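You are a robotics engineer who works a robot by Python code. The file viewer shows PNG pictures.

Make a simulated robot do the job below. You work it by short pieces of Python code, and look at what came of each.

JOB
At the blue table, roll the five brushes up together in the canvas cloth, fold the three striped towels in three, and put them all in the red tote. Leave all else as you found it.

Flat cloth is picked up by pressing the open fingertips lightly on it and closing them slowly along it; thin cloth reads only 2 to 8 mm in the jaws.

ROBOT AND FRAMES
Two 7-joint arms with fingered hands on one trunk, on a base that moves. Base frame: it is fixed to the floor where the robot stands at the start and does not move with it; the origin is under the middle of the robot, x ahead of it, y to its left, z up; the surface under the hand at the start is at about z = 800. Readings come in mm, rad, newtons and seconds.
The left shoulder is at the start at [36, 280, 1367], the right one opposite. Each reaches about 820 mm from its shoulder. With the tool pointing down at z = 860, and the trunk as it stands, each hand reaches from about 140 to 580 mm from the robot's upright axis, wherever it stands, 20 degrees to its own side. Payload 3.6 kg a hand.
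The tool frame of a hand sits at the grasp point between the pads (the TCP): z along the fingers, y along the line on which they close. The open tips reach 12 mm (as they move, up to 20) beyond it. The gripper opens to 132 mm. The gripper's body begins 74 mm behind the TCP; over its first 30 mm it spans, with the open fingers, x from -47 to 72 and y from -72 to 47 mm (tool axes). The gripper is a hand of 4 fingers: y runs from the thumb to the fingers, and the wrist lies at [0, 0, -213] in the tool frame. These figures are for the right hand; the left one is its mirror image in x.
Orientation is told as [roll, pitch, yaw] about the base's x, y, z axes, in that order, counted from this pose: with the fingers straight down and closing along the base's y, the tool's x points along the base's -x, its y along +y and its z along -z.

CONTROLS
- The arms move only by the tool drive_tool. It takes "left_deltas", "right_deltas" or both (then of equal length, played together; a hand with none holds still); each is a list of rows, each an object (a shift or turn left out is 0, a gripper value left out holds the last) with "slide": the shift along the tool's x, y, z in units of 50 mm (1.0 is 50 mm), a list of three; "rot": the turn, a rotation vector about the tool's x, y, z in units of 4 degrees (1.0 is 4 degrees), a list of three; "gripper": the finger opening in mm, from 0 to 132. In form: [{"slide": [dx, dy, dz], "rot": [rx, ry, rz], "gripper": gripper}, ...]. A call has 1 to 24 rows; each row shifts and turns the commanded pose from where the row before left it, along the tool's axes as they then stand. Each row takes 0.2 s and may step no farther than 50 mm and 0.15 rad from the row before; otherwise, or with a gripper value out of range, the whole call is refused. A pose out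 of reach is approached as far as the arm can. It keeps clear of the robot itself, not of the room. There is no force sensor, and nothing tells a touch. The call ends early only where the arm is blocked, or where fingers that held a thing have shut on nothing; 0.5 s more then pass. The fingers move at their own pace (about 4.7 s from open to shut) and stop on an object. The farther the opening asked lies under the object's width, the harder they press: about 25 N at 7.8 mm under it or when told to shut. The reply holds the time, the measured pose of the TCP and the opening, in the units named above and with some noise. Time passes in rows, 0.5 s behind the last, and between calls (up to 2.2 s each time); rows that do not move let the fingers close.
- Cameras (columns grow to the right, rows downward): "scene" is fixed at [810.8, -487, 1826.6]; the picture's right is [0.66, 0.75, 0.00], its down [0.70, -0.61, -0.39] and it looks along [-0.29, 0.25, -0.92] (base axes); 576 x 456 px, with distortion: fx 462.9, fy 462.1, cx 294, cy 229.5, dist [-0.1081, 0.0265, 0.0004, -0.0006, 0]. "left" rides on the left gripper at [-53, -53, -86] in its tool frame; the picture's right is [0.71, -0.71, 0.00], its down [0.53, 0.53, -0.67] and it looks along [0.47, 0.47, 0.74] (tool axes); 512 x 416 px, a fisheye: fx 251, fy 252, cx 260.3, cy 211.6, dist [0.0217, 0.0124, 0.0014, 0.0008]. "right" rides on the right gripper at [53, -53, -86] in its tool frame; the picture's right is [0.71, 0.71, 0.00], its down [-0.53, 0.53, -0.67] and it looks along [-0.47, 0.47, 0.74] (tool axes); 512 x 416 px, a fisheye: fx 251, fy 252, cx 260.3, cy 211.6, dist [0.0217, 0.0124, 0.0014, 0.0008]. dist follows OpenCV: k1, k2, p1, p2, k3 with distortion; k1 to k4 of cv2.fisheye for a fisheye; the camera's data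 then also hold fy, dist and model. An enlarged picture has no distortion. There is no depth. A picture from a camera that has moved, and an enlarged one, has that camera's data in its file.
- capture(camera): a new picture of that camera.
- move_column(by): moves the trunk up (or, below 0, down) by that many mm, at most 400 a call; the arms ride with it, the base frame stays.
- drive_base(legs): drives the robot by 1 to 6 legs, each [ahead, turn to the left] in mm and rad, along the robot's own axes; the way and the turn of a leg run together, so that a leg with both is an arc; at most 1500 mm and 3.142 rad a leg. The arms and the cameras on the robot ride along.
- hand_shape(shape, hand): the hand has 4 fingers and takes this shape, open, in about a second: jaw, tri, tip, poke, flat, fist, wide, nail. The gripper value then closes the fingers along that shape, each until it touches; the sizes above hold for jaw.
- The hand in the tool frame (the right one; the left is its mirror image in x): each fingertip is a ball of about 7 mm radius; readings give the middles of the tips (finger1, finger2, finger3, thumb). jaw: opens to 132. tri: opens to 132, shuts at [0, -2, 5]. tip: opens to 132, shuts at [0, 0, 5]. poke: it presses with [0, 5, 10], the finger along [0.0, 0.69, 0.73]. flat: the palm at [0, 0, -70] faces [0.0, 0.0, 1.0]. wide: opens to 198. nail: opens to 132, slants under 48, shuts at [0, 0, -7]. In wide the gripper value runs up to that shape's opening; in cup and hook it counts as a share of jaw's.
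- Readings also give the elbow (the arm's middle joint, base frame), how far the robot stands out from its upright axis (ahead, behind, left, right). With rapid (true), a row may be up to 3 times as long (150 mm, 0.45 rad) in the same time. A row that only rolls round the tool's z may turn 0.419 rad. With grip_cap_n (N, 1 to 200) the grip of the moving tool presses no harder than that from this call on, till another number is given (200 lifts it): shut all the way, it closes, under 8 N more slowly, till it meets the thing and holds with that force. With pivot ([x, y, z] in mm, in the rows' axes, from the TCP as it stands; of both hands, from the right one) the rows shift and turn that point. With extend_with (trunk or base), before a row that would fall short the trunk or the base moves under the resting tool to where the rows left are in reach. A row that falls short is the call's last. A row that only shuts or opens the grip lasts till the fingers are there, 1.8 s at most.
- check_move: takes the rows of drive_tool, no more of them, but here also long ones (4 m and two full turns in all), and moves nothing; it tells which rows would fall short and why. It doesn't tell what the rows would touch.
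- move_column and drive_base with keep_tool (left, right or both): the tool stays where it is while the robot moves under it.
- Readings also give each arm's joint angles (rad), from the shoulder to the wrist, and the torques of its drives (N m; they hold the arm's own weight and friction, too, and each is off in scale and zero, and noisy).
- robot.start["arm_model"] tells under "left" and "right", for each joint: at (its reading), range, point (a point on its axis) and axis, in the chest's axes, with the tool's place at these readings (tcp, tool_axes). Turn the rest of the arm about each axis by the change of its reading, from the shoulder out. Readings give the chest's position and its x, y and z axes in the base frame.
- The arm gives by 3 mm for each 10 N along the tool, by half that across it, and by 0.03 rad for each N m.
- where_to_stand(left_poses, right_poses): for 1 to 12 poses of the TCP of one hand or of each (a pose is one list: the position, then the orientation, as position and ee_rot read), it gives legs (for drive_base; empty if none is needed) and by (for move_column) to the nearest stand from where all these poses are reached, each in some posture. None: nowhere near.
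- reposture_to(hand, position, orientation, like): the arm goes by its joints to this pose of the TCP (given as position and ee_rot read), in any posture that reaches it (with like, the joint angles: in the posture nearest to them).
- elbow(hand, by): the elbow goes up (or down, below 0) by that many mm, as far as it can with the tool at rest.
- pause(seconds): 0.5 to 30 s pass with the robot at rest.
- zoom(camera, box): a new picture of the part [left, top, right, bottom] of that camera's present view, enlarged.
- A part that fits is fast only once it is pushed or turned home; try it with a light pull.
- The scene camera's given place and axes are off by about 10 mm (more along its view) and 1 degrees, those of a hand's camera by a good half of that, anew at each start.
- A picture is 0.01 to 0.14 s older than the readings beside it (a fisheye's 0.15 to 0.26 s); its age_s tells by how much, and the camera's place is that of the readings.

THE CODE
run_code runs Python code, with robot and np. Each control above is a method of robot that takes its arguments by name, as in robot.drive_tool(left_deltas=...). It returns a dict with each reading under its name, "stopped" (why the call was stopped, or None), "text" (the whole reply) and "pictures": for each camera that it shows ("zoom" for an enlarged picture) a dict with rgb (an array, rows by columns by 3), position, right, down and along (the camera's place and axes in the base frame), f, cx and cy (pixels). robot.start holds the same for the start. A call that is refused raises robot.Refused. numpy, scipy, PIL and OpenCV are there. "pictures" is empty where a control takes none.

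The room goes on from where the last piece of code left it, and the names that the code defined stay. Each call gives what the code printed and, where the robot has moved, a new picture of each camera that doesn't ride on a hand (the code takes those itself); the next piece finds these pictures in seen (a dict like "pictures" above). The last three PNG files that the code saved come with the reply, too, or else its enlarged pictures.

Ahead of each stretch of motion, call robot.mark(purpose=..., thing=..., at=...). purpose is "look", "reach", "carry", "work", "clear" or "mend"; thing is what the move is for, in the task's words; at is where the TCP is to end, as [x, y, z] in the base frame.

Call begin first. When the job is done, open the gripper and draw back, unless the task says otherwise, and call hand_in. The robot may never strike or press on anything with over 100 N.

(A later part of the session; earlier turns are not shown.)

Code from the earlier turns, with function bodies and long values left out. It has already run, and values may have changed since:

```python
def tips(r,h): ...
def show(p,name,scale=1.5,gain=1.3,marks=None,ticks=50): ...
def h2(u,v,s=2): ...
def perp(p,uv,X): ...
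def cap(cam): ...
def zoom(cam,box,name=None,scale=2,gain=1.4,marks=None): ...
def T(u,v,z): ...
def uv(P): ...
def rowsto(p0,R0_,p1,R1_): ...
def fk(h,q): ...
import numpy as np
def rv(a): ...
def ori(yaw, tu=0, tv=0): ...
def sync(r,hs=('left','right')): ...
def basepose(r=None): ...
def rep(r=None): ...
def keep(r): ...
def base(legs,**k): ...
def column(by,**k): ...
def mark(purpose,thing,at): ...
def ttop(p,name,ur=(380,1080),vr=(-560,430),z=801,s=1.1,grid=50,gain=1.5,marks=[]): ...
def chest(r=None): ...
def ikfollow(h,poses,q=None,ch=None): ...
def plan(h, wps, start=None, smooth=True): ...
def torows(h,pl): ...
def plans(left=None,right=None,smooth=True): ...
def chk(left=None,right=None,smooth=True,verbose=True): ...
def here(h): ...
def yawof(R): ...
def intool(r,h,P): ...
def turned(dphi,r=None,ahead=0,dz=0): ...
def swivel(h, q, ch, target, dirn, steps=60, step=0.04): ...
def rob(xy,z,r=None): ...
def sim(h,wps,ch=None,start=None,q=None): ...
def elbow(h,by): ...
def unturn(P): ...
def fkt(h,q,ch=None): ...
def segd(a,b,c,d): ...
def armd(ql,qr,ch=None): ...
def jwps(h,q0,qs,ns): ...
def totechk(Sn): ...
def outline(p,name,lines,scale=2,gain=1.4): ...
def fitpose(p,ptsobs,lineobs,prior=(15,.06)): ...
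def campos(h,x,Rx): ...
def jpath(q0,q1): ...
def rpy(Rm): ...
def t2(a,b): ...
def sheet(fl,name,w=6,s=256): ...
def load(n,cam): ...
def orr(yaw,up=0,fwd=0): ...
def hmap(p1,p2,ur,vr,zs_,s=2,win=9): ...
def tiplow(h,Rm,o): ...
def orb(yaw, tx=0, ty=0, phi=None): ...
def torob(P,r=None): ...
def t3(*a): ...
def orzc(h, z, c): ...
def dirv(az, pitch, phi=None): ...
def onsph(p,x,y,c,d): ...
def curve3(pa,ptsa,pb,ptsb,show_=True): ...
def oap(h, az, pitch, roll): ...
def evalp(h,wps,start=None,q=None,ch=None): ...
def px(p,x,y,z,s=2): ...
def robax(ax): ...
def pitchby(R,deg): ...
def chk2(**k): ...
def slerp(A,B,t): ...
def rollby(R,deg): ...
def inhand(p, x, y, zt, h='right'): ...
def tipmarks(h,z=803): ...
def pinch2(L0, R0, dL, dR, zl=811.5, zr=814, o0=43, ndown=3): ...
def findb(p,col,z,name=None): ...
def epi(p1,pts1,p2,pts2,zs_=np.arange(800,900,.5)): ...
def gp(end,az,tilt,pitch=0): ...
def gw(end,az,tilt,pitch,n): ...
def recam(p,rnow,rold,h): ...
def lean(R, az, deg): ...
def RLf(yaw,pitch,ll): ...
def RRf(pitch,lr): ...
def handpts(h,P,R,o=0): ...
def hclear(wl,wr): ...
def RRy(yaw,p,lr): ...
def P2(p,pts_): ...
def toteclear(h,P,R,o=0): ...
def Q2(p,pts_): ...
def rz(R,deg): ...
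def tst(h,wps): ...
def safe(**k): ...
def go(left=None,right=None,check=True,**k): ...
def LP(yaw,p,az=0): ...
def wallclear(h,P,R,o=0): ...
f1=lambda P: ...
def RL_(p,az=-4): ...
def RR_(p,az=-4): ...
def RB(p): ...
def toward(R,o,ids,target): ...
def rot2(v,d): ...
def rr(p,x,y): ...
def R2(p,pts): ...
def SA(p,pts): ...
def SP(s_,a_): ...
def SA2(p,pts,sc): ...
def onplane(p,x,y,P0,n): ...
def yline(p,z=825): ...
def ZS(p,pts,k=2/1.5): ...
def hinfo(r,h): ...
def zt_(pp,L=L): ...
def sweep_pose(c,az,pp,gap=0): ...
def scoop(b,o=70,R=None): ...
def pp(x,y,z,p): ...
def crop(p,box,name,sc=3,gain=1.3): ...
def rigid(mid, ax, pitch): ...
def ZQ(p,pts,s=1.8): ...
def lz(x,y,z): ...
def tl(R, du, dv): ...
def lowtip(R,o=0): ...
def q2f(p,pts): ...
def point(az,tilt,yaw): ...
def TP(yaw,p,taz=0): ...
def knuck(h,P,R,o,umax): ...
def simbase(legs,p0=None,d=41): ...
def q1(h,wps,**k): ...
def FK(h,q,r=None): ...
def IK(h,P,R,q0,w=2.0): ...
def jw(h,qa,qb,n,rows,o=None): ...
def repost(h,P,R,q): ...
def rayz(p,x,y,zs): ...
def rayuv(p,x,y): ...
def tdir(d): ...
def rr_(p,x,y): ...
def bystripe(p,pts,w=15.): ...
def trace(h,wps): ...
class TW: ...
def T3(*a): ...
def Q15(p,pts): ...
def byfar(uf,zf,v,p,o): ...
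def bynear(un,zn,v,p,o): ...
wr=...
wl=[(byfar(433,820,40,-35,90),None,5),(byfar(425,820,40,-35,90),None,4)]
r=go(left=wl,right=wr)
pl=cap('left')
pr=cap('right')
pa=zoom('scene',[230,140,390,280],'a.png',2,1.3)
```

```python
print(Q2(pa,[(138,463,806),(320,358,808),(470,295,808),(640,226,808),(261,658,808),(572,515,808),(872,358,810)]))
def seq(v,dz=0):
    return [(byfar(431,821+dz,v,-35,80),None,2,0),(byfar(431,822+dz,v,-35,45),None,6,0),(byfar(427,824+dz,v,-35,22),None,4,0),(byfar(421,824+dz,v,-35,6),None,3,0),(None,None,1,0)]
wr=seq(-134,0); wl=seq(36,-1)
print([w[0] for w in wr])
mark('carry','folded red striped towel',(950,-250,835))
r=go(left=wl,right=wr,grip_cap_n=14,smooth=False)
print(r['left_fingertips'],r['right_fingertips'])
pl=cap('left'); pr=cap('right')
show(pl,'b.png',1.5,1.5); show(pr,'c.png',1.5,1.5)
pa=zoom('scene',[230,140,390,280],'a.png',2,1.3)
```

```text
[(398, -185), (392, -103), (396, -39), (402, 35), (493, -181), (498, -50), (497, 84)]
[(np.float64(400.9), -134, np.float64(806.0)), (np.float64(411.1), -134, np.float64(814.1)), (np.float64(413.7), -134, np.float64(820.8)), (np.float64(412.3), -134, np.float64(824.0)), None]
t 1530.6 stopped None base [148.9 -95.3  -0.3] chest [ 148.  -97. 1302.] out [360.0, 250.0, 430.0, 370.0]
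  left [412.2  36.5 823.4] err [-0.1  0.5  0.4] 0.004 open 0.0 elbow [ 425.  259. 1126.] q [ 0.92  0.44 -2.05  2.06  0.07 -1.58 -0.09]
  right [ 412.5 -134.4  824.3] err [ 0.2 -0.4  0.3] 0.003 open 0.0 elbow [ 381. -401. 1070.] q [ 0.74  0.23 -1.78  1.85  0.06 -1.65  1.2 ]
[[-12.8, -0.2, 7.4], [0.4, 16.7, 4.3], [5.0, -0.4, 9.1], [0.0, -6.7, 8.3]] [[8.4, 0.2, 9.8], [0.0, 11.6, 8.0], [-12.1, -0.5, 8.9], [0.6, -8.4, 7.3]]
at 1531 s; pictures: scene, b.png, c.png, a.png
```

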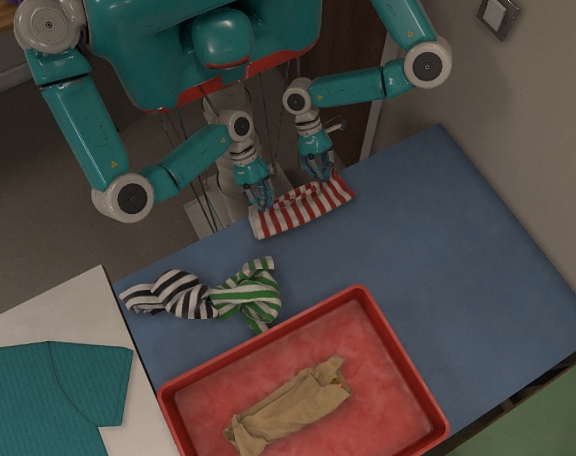

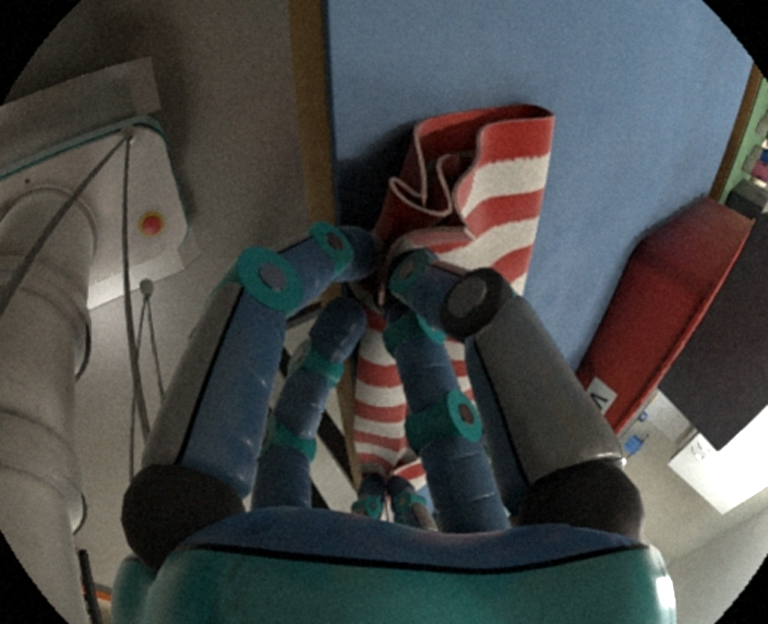

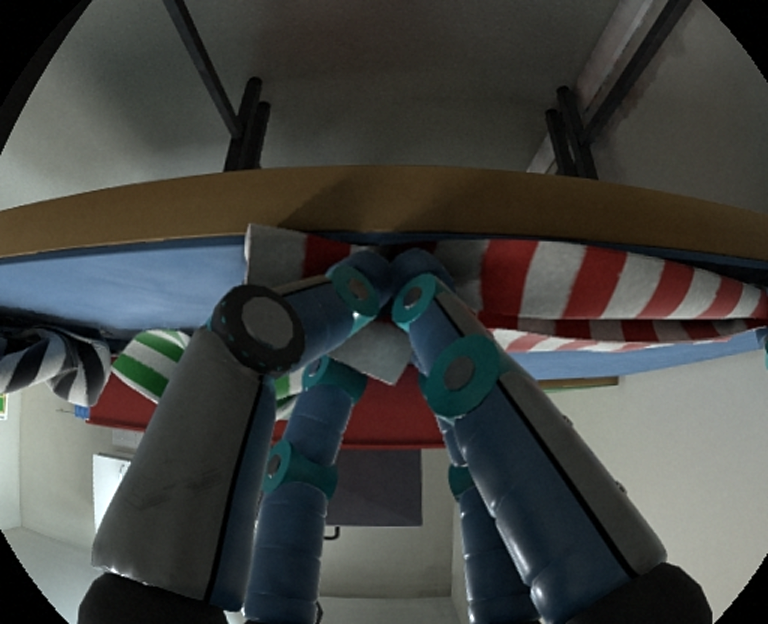

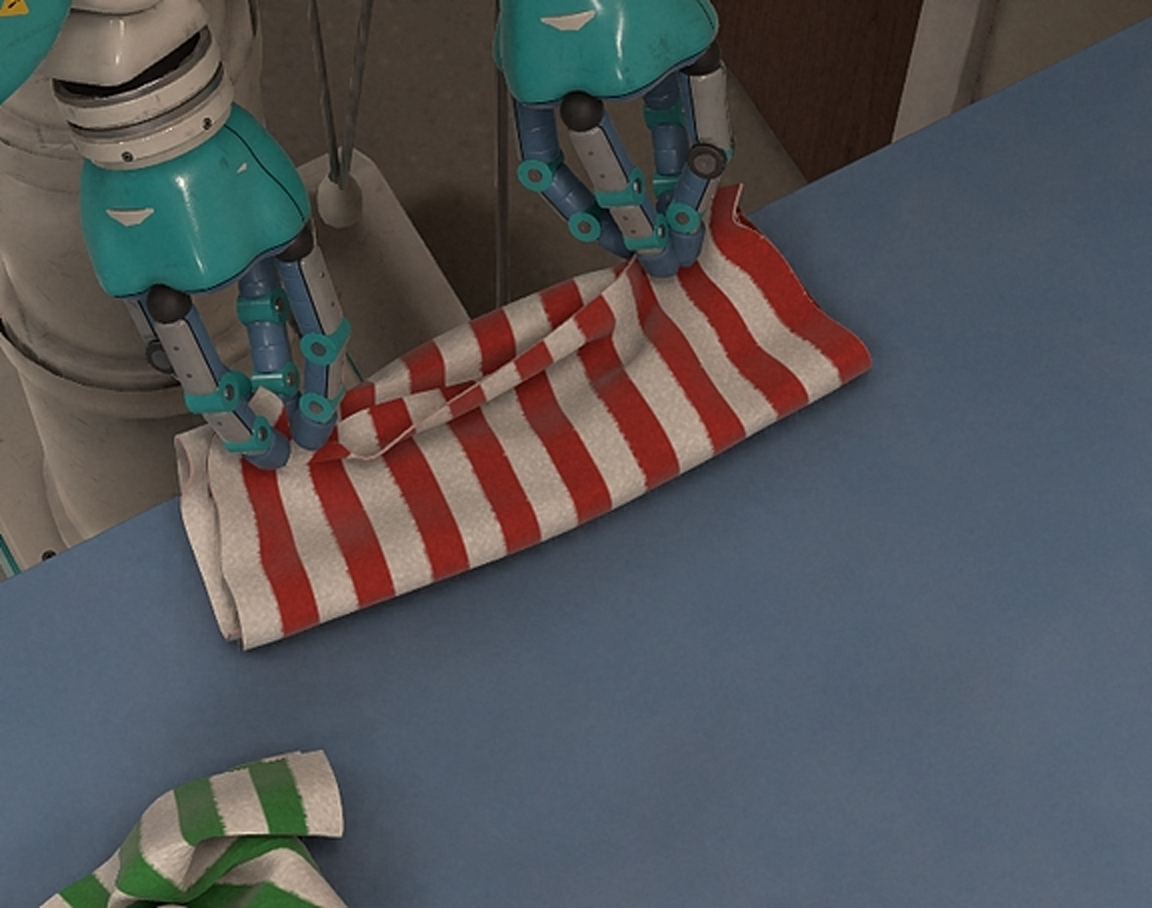

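```python
wl=[((440,39,862),TP(135,-36,0),3),((475,41,905),TP(135,-38,0),3)]
wr=[((440,-137,863),TP(315,-36,0),3),((475,-139,906),TP(315,-38,0),3)]
r=go(left=wl,right=wr)
print(r['left_fingertips'],r['right_fingertips'])
pl=cap('left'); pr=cap('right')
show(pl,'b.png',2,1.5); show(pr,'c.png',1.5,1.5)
pa=zoom('scene',[230,140,390,280],'a.png',2,1.3)
```

```text
t 1532.8 stopped None base [148.9 -95.3  -0.3] chest [ 148.  -96. 1301.] out [390.0, 250.0, 450.0, 380.0]
  left [475.4  40.3 905.7] err [ 0.4 -0.7  0.7] 0.004 open 0.0 elbow [ 460.  278. 1193.] q [ 1.12  0.57 -1.94  2.22  0.22 -1.6  -0.16]
  right [ 476.  -138.6  906.1] err [1.  0.4 0.1] 0.001 open 0.0 elbow [ 423. -415. 1114.] q [ 0.89  0.32 -1.63  2.01  0.19 -1.73  1.1 ]
[[-12.8, -0.2, 7.4], [0.0, 11.5, 2.4], [5.0, -0.4, 9.1], [0.0, -6.7, 8.3]] [[4.7, 0.3, 9.0], [-0.1, 11.6, 8.6], [-9.9, 0.1, 8.9], [0.0, -7.2, 6.9]]
at 1533 s; pictures: scene, b.png, c.png, a.png
```

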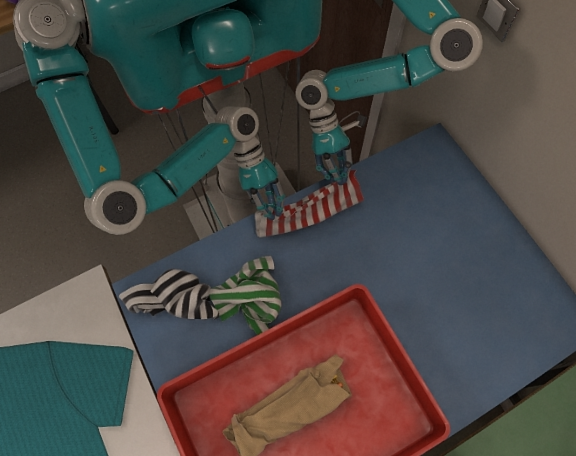

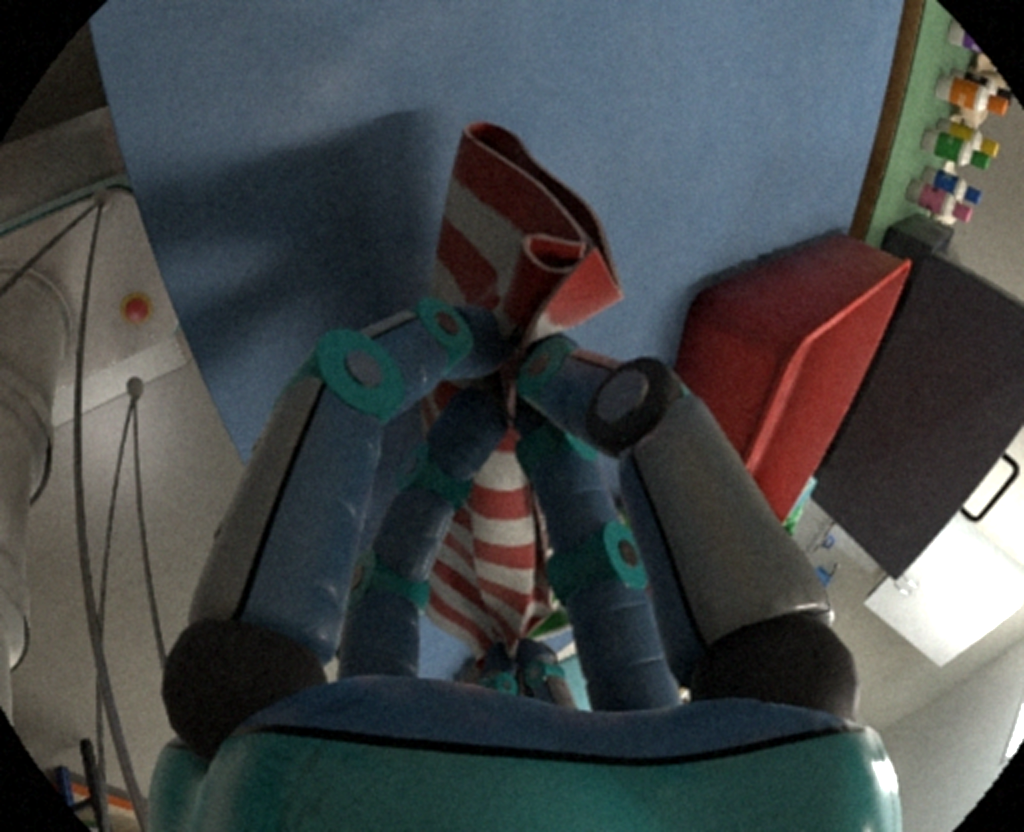

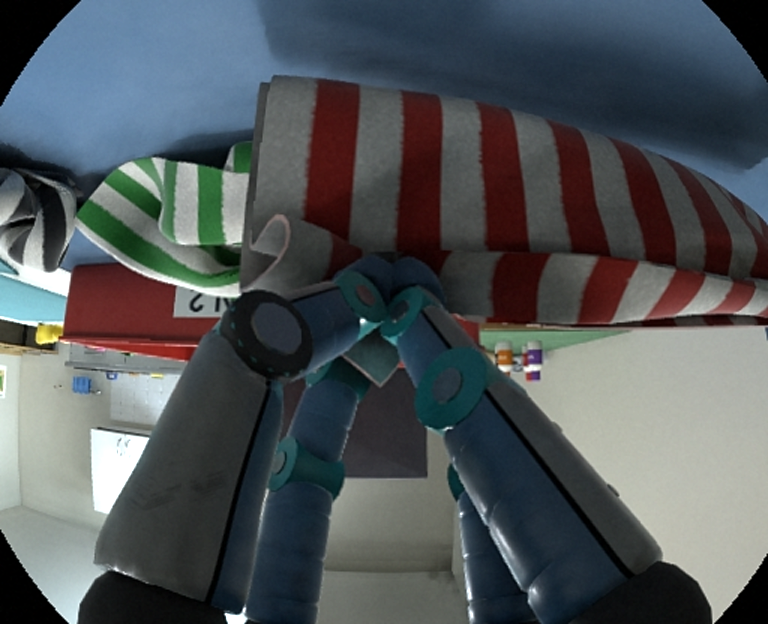

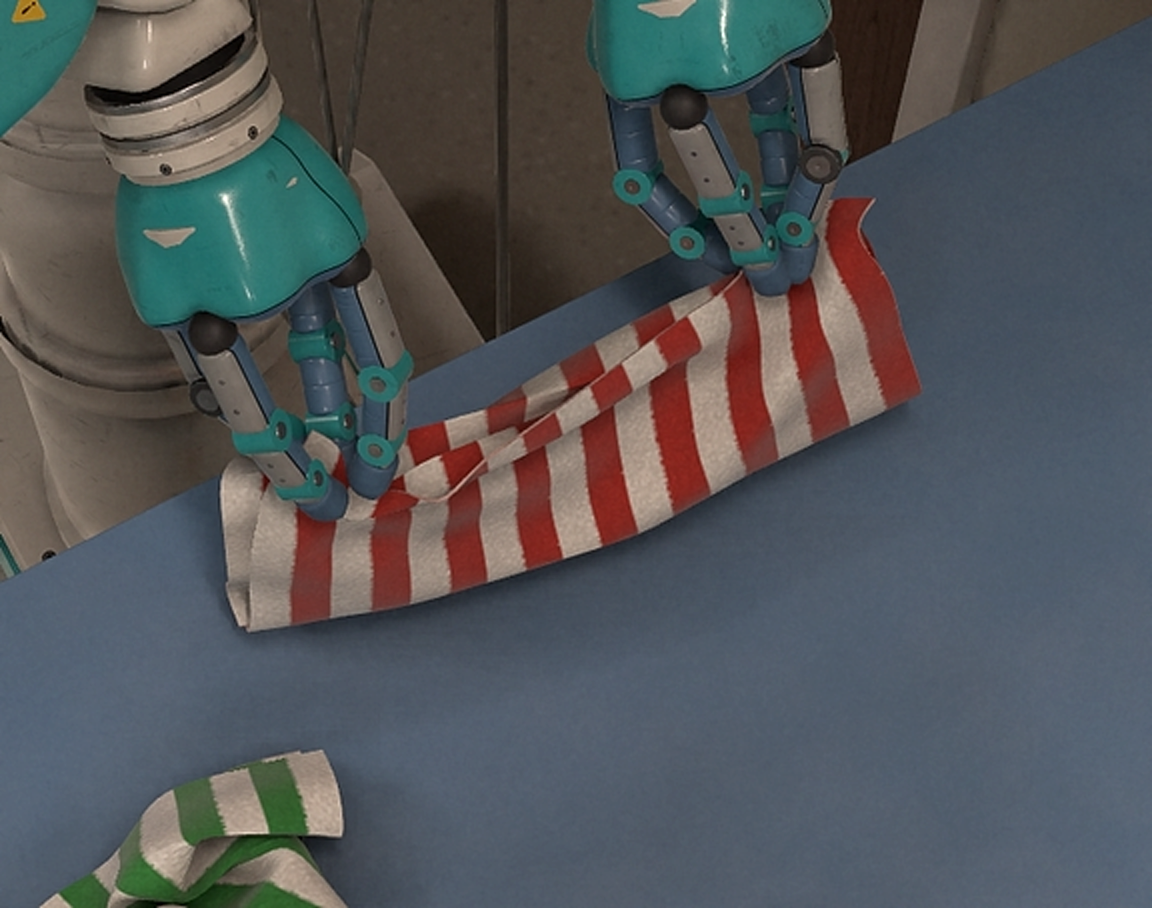

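```python
simbase([[95,-22],[95,16]])
wl=[((540,22,975),TP(135,-42,0),4),((620,0,1005),TP(135,-48,0),4)]
wr=[((540,-158,976),TP(315,-42,0),4),((620,-180,1006),TP(315,-48,0),4)]
trace('left',wl); trace('right',wr)
r=go(left=wl,right=wr)
r=base([[95,-22],[95,16]])
HD=float(basepose()[2])
pl=cap('left'); pr=cap('right')
show(pl,'b.png',2,1.5); show(pr,'c.png',1.5,1.5)
pa=zoom('scene',[230,270,470,456],'a.png',2,1.2)
```

```text
[245. -98.] -22.3
[ 334. -133.] -6.3
left (540, 22, 975) q [ 1.29  0.62 -1.8   2.22  0.38 -1.56 -0.25] elb [ 479.  275. 1248.]
left (620, 0, 1005) q [ 1.37  0.6  -1.74  2.02  0.41 -1.44 -0.34] elb [ 488.  260. 1272.]
vmax 278 err 0.0
right (540, -158, 976) q [ 1.02  0.45 -1.49  2.08  0.29 -1.72  1.01] elb [ 450. -441. 1162.]
right (620, -180, 1006) q [ 1.1   0.55 -1.44  1.98  0.29 -1.55  0.93] elb [ 460. -466. 1196.]
vmax -421 err 0.0
t 1535.6 stopped None base [148.9 -95.3  -0.3] chest [ 148.  -96. 1301.] out [500.0, 250.0, 420.0, 430.0]
  left [ 620.1   -0.9 1006.4] err [ 0.1 -0.9  1.4] 0.005 open 0.0 elbow [ 489.  260. 1275.] q [ 1.38  0.6  -1.74  2.02  0.42 -1.44 -0.35]
  right [ 621.  -180.1 1006.9] err [ 1.  -0.1  0.9] 0.005 open 0.0 elbow [ 461. -466. 1199.] q [ 1.11  0.56 -1.44  1.99  0.3  -1.55  0.93]
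t 1538.8 stopped None base [ 334.8 -141.4   -6.7] chest [ 333. -140. 1301.] out [500.0, 260.0, 420.0, 430.0]
  left [ 812.7  -97.4 1006. ] err [0. 0. 0.] 0.000 open 0.0 elbow [ 711.  176. 1273.] q [ 1.37  0.6  -1.74  2.02  0.41 -1.45 -0.34]
  right [ 794.  -275.1 1006.3] err [0. 0. 0.] 0.000 open 0.0 elbow [ 604. -541. 1198.] q [ 1.11  0.55 -1.44  1.98  0.29 -1.55  0.93]
at 1539 s; pictures: scene, b.png, c.png, a.png
```

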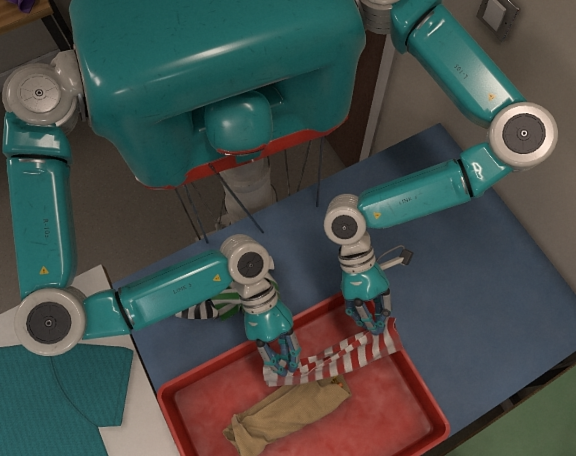

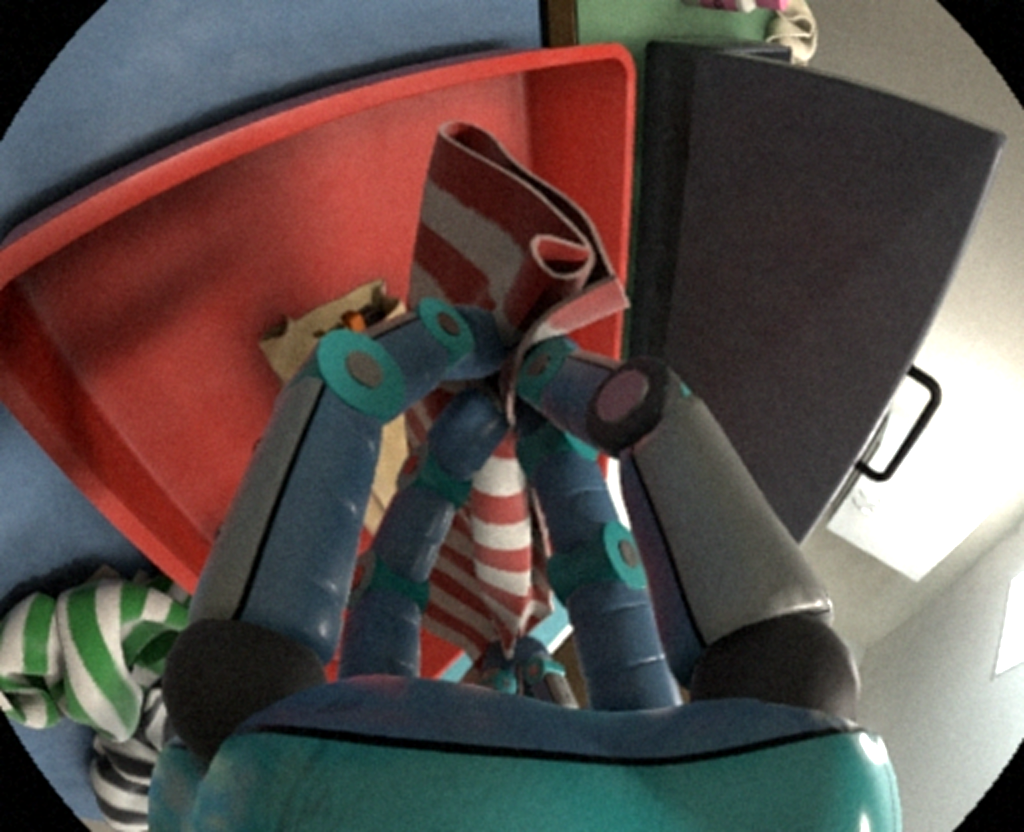

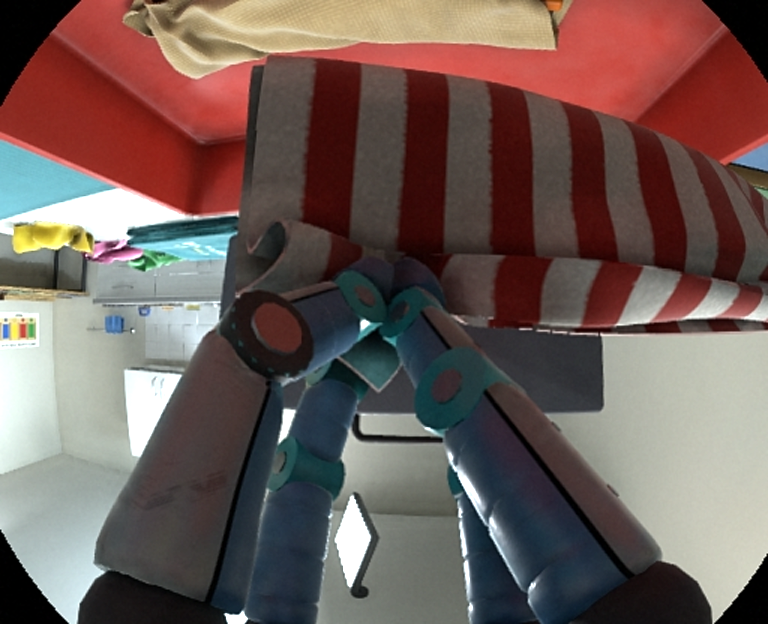

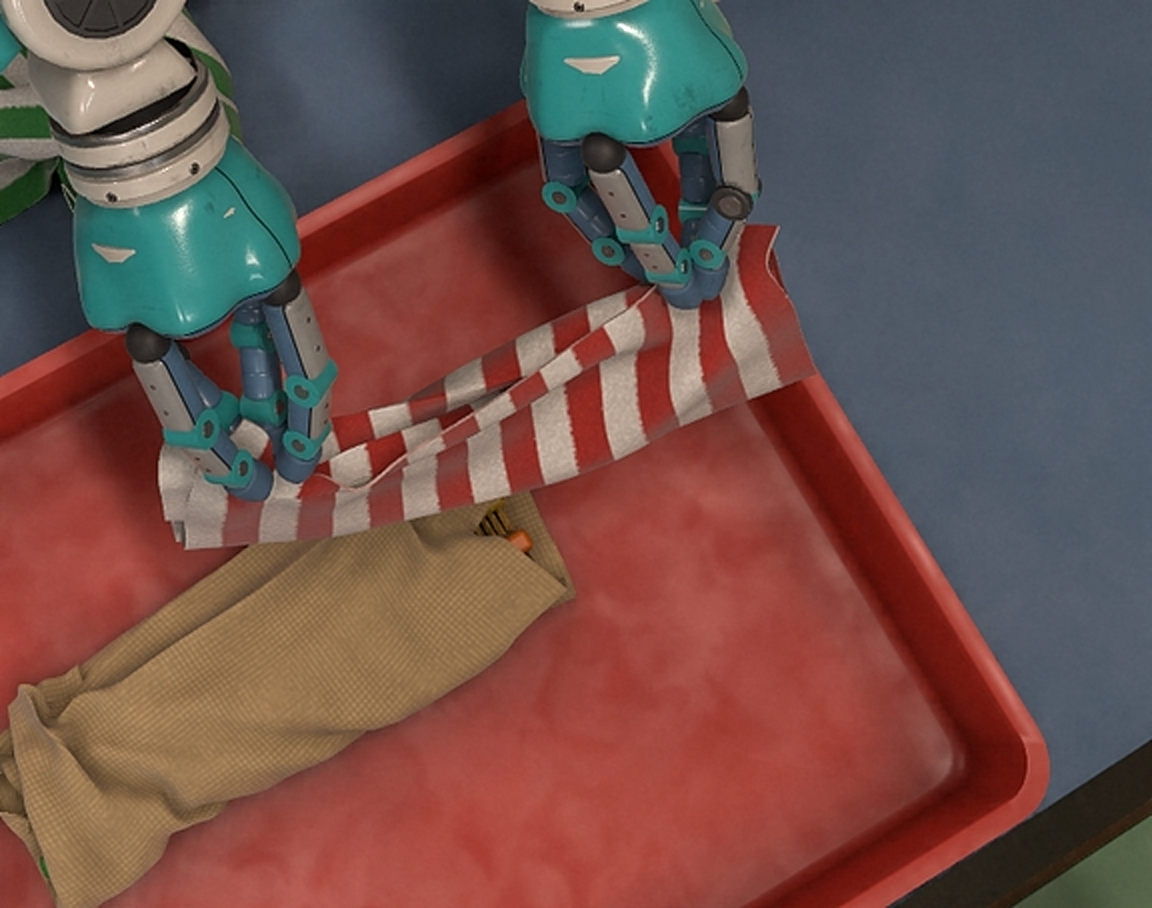

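```python
print('botL'); t3((pa,815,375),(pl,445,125))
print('botR'); t3((pa,186,548),(pr,268*4/3,57*4/3))
print('floor corner',Q2(pa,[(958,770,806),(760,410,806),(760,890,806)]),'roll far',Q2(pa,[(572,598,808),(465,685,812),(215,805,812),(100,890,810)]))
for v in (-115,-130,-145,-160):
    print(v,[toteclear('left',P,TP(135,p,0),o) for P,p,o in [((1012,v,900),-50,0),((975,v,855),-36,0),((955,v,828),-24,26),((955,v,828),-14,26)]])
print([toteclear('right',P,TP(315,p,0),o) for P,p,o in [((1012,-320,900),-50,0),((955,-320,828),-24,26)]])
```

```text
botL
uv [872. -58. 926.] rob [524. 146. 926.] [2.6, 2.6]
botR
uv [ 806. -320.  913.] rob [ 489. -122.  913.] [2.0, 2.0]
floor corner [(1044, -64), (873, -55), (1042, -167)] roll far [(901, -176), (909, -238), (898, -358), (904, -417)]
-115 [10, 10, -8, -3]
-130 [21, 10, -8, -4]
-145 [21, 12, -3, 1]
-160 [21, 20, 9, 12]
[21, 54]
at 1539 s; pictures: none, as the robot has not moved
```

```python
wl=[((900,-135,1006),TP(135,-48,0),3),((975,-165,1003),TP(135,-48,0),3)]
wr=[((910,-314,1006),TP(315,-50,0),3),((1010,-342,1006),TP(315,-54,0),3)]
trace('left',wl); trace('right',wr); tst('left',wl); tst('right',wr)
r=go(left=wl,right=wr)
r=column(-100)
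pl=cap('left'); pr=cap('right')
show(pl,'b.png',2,1.5); show(pr,'c.png',2,1.5)
pa=zoom('scene',[230,300,450,456],'a.png',2,1.2)
```

```text
left (900, -135, 1006) q [ 1.4   0.44 -1.67  1.59  0.55 -1.29 -0.47] elb [ 713.  126. 1269.]
left (975, -165, 1003) q [ 1.41  0.28 -1.64  1.14  0.65 -1.07 -0.67] elb [ 706.   77. 1259.]
vmax 161 err 0.0
right (910, -314, 1006) q [ 1.17  0.61 -1.42  1.62  0.37 -1.08  0.71] elb [ 607. -554. 1224.]
right (1010, -342, 1006) q [ 1.22  0.48 -1.42  1.13  0.43 -0.75  0.57] elb [ 624. -513. 1224.]
vmax -513 err 0.0
left q [ 1.41  0.28 -1.64  1.14  0.65 -1.07 -0.67] elbow vmax 161 zmin 1259 rob [ 343.  261. 1259.] err 0.0 ['every row is in reach']
right q [ 1.22  0.48 -1.42  1.13  0.43 -0.75  0.57] elbow vmax -513 zmin 1209 rob [ 330. -335. 1224.] err 0.0 ['every row is in reach']
t 1540.5 stopped None base [ 334.7 -141.4   -6.7] chest [ 334. -141. 1301.] out [720.0, 260.0, 350.0, 410.0]
  left [ 976.3 -164.8 1003.1] err [1.3 0.2 0.1] 0.005 open 0.0 elbow [ 708.   80. 1258.] q [ 1.4   0.29 -1.62  1.15  0.64 -1.08 -0.69]
  right [1010.2 -341.  1004.8] err [ 0.2  1.  -1.2] 0.006 open 0.0 elbow [ 624. -515. 1226.] q [ 1.22  0.49 -1.42  1.14  0.43 -0.76  0.57]
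t 1542.4 stopped None base [ 334.8 -141.4   -6.7] chest [ 336. -141. 1201.] out [720.0, 260.0, 350.0, 410.0]
  left [ 976.1 -165.5  903.8] err [0. 0. 0.] 0.000 open 0.0 elbow [ 696.   93. 1103.] q [ 1.21  0.27 -1.28  1.16  0.4  -1.21 -0.9 ]
  right [1011.2 -341.6  906.3] err [0. 0. 0.] 0.000 open 0.0 elbow [ 597. -503. 1051.] q [ 0.96  0.37 -0.88  1.15  0.25 -0.88  0.14]
at 1543 s; pictures: scene, b.png, c.png, a.png
```

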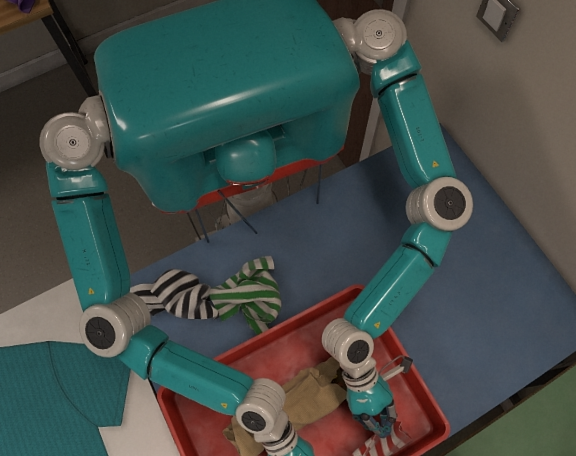

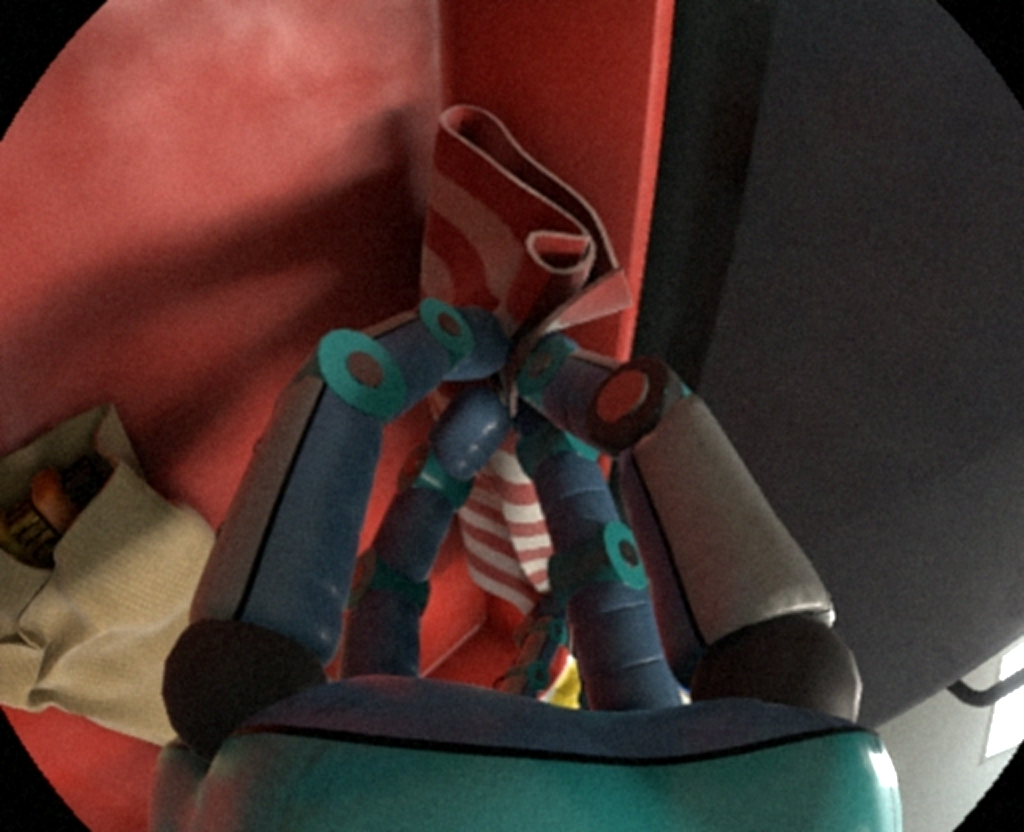

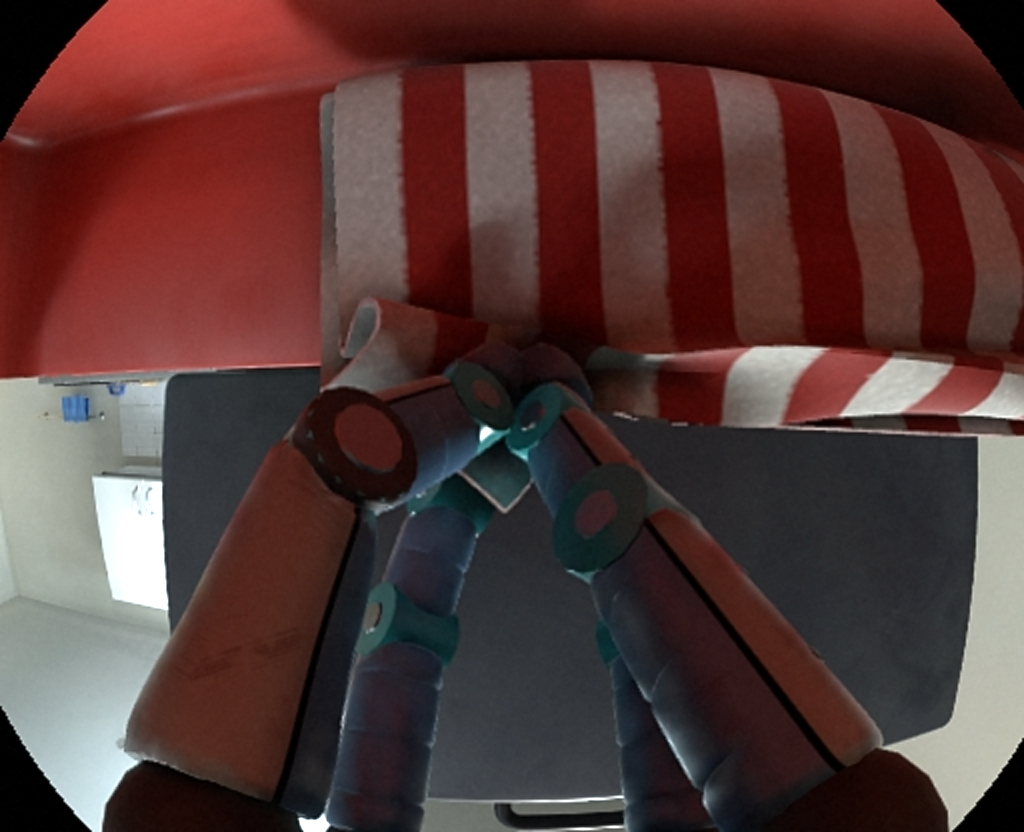

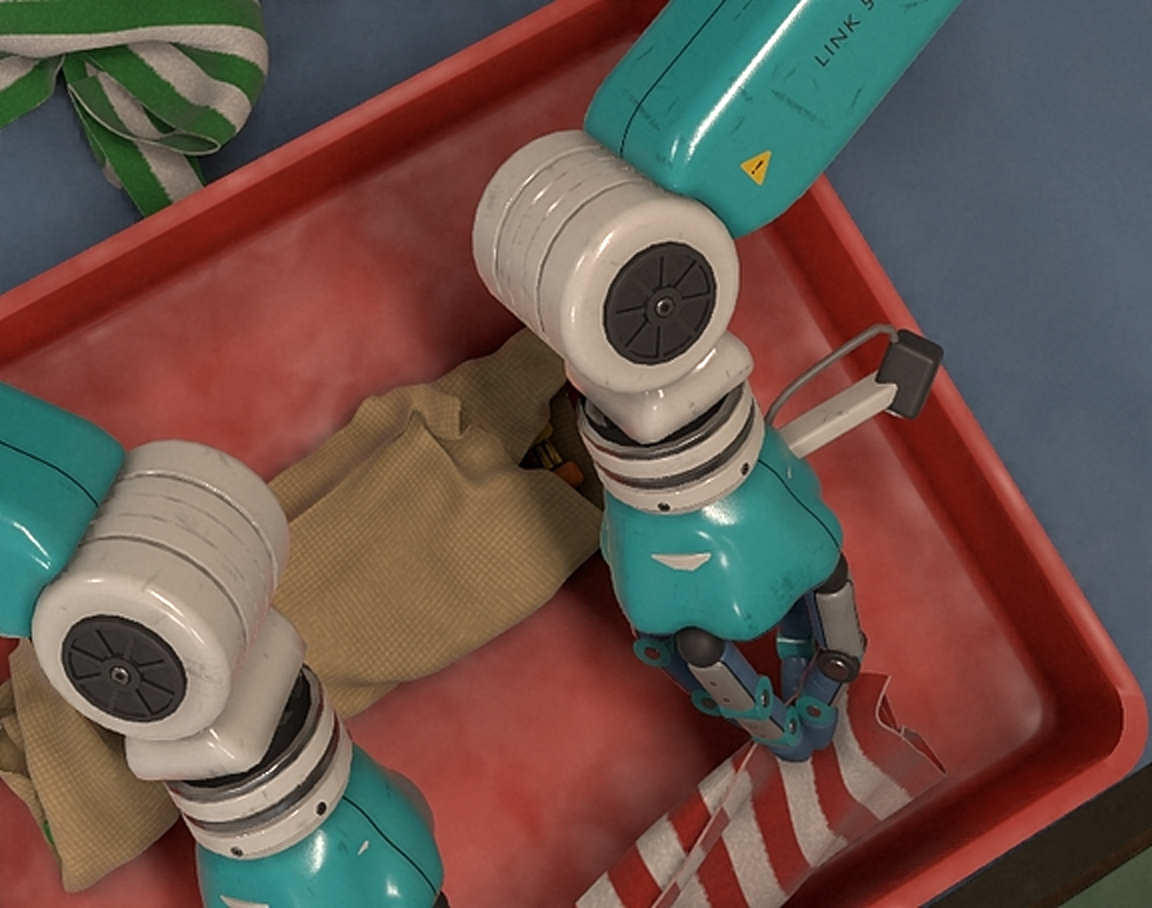

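```python
wl=[((966,-165,872),TP(135,-42,0),3),((952,-165,846),TP(135,-32,0),2),((950,-165,831),TP(135,-22,0),2)]
wr=[((988,-344,876),TP(315,-44,0),3),((956,-346,848),TP(315,-32,0),2),((953,-346,833),TP(315,-22,0),2)]
trace('left',wl); trace('right',wr); tst('left',wl); tst('right',wr)
print([toteclear('left',w[0],w[1],0) for w in wl],[toteclear('right',w[0],w[1],0) for w in wr])
r=go(left=wl,right=wr)
pl=cap('left'); pr=cap('right')
show(pl,'b.png',2,1.5); show(pr,'c.png',2,1.5)
pa=zoom('scene',[230,300,450,456],'a.png',2,1.2)
```

```text
left (966, -165, 872) q [ 1.19  0.23 -1.27  1.08  0.48 -1.17 -0.96] elb [ 691.   84. 1093.]
left (952, -165, 846) q [ 1.18  0.19 -1.23  0.97  0.65 -1.17 -1.1 ] elb [ 687.   73. 1090.]
left (950, -165, 831) q [ 1.22  0.11 -1.16  0.73  0.85 -1.16 -1.32] elb [ 683.   45. 1096.]
vmax 89 err 0.0
right (988, -344, 876) q [ 0.97  0.37 -0.89  1.13  0.42 -0.97  0.05] elb [ 598. -501. 1052.]
right (956, -346, 848) q [ 0.98  0.37 -0.89  1.11  0.59 -1.11 -0.05] elb [ 599. -500. 1053.]
right (953, -346, 833) q [ 1.06  0.29 -0.88  0.87  0.76 -1.17 -0.2 ] elb [ 615. -471. 1069.]
vmax -471 err 0.0
left q [ 1.22  0.11 -1.16  0.73  0.85 -1.16 -1.32] elbow vmax 89 zmin 1090 rob [ 324.  225. 1096.] err 0.0 ['every row is in reach']
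right q [ 1.06  0.29 -0.88  0.87  0.76 -1.17 -0.2 ] elbow vmax -471 zmin 1052 rob [ 317. -294. 1069.] err 0.0 ['every row is in reach']
[32, 20, 15] [39, 63, 58]
t 1544.5 stopped None base [ 334.8 -141.4   -6.7] chest [ 336. -141. 1201.] out [660.0, 260.0, 350.0, 380.0]
  left [ 950.  -165.7  830.2] err [ 0.  -0.7 -0.8] 0.009 open 0.0 elbow [ 682.   48. 1094.] q [ 1.21  0.12 -1.15  0.75  0.83 -1.17 -1.3 ]
  right [ 952.8 -345.6  834.5] err [-0.2  0.4  1.5] 0.005 open 0.0 elbow [ 614. -473. 1067.] q [ 1.05  0.29 -0.86  0.9   0.74 -1.18 -0.19]
at 1544 s; pictures: scene, b.png, c.png, a.png
```

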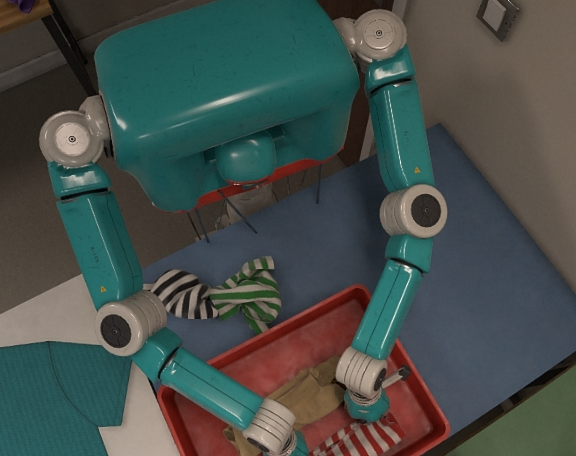

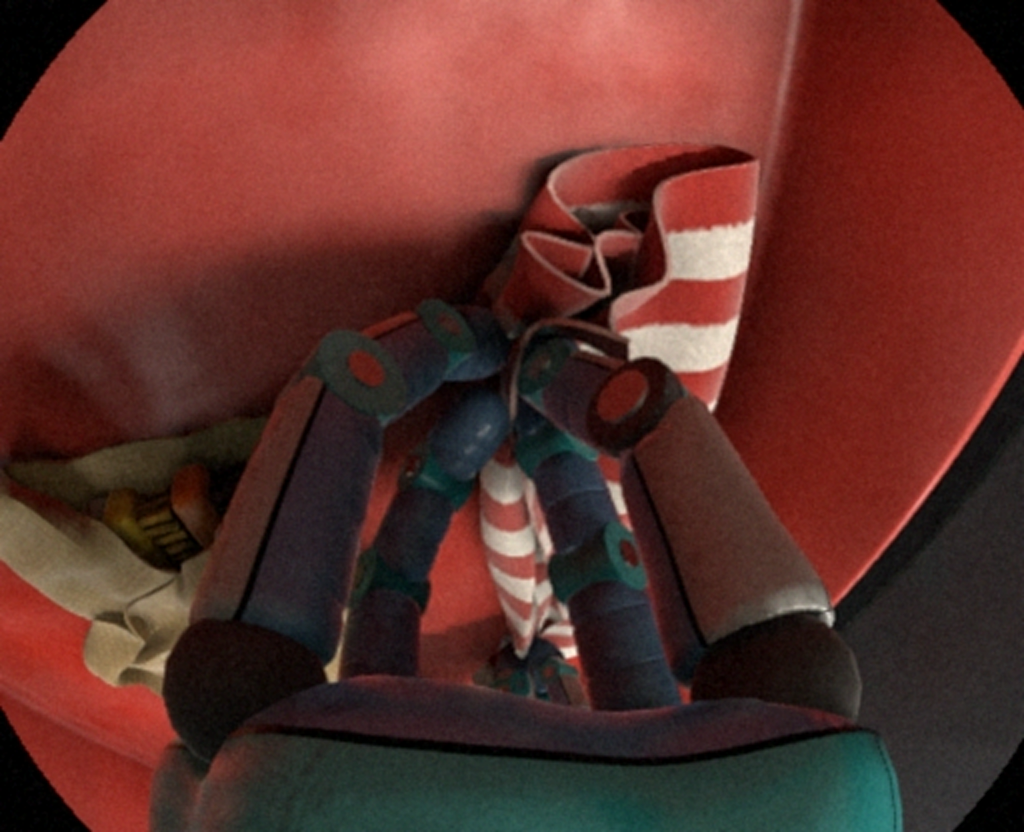

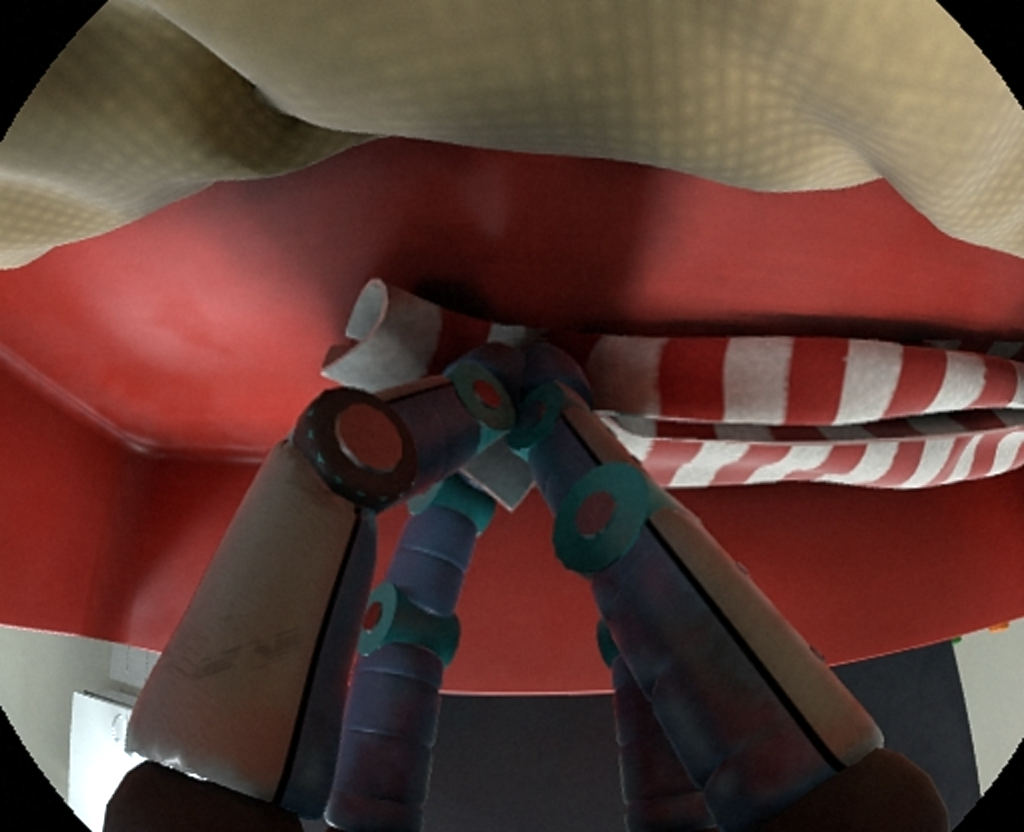

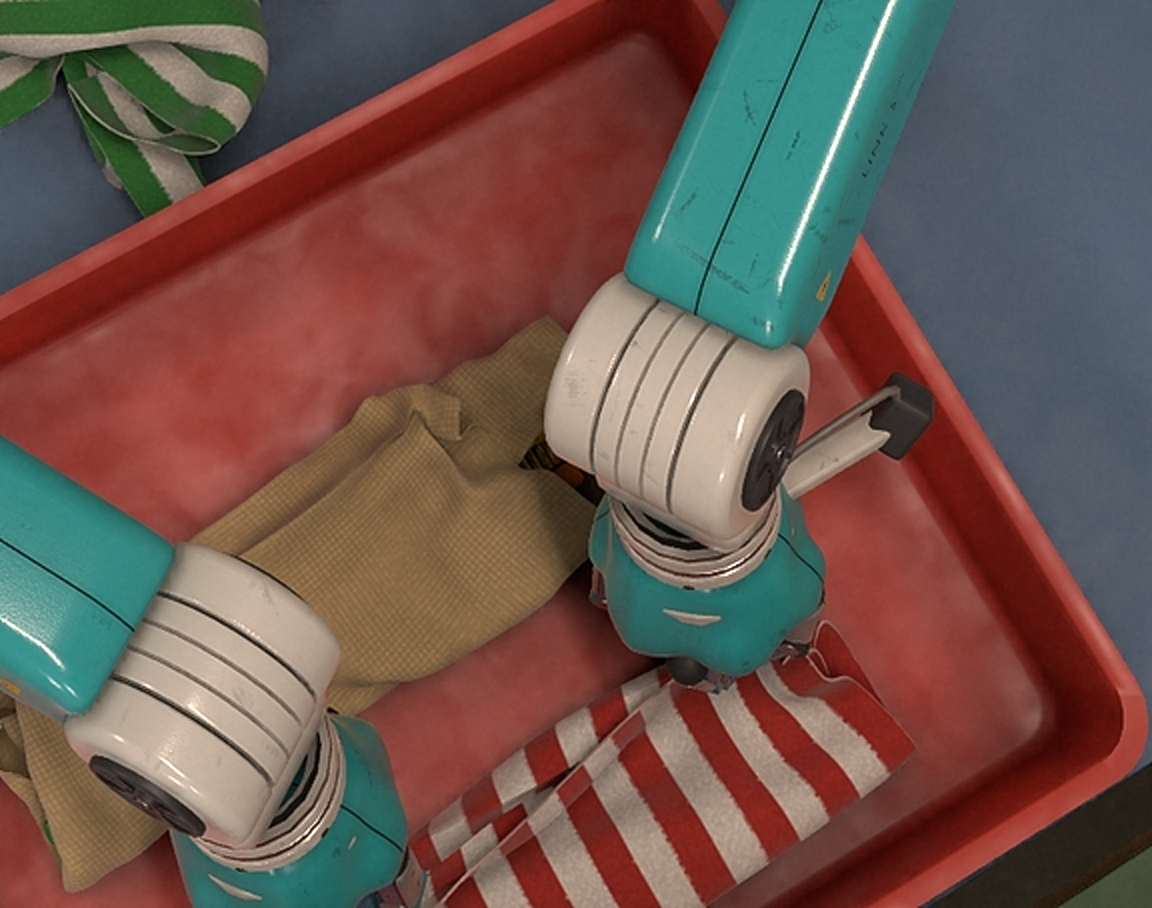

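```python
wl=[((934,-163,832),TP(135,-20,0),3),((932,-163,832),None,4,24),((916,-163,841),TP(135,-18,0),3),((900,-165,875),None,2),((880,-165,960),TP(135,-28,0),3)]
wr=[((936,-347,835),TP(315,-20,0),3),((934,-347,835),None,4,24),((918,-347,844),TP(315,-18,0),3),((902,-347,878),None,2),((880,-347,960),TP(315,-28,0),3)]
mark('clear','folded red striped towel',(880,-347,960))
r=go(left=wl,right=wr)
pl=cap('left'); pr=cap('right')
show(pl,'b.png',2,1.5); show(pr,'c.png',2,1.5)
pa=zoom('scene',[230,300,450,456],'a.png',2,1.2)
```

```text
t 1549.2 stopped None base [ 334.8 -141.4   -6.7] chest [ 336. -141. 1201.] out [600.0, 260.0, 360.0, 460.0]
  left [ 879.9 -164.5  958. ] err [-0.1  0.5 -2. ] 0.006 open 24.8 elbow [ 708.  116. 1132.] q [ 1.26  0.37 -1.13  1.5   0.79 -1.58 -0.96]
  right [ 879.6 -347.5  959.9] err [-0.4 -0.5 -0.1] 0.004 open 24.3 elbow [ 590. -554. 1076.] q [ 0.98  0.55 -0.78  1.65  0.71 -1.57  0.09]
at 1549 s; pictures: scene, b.png, c.png, a.png
```

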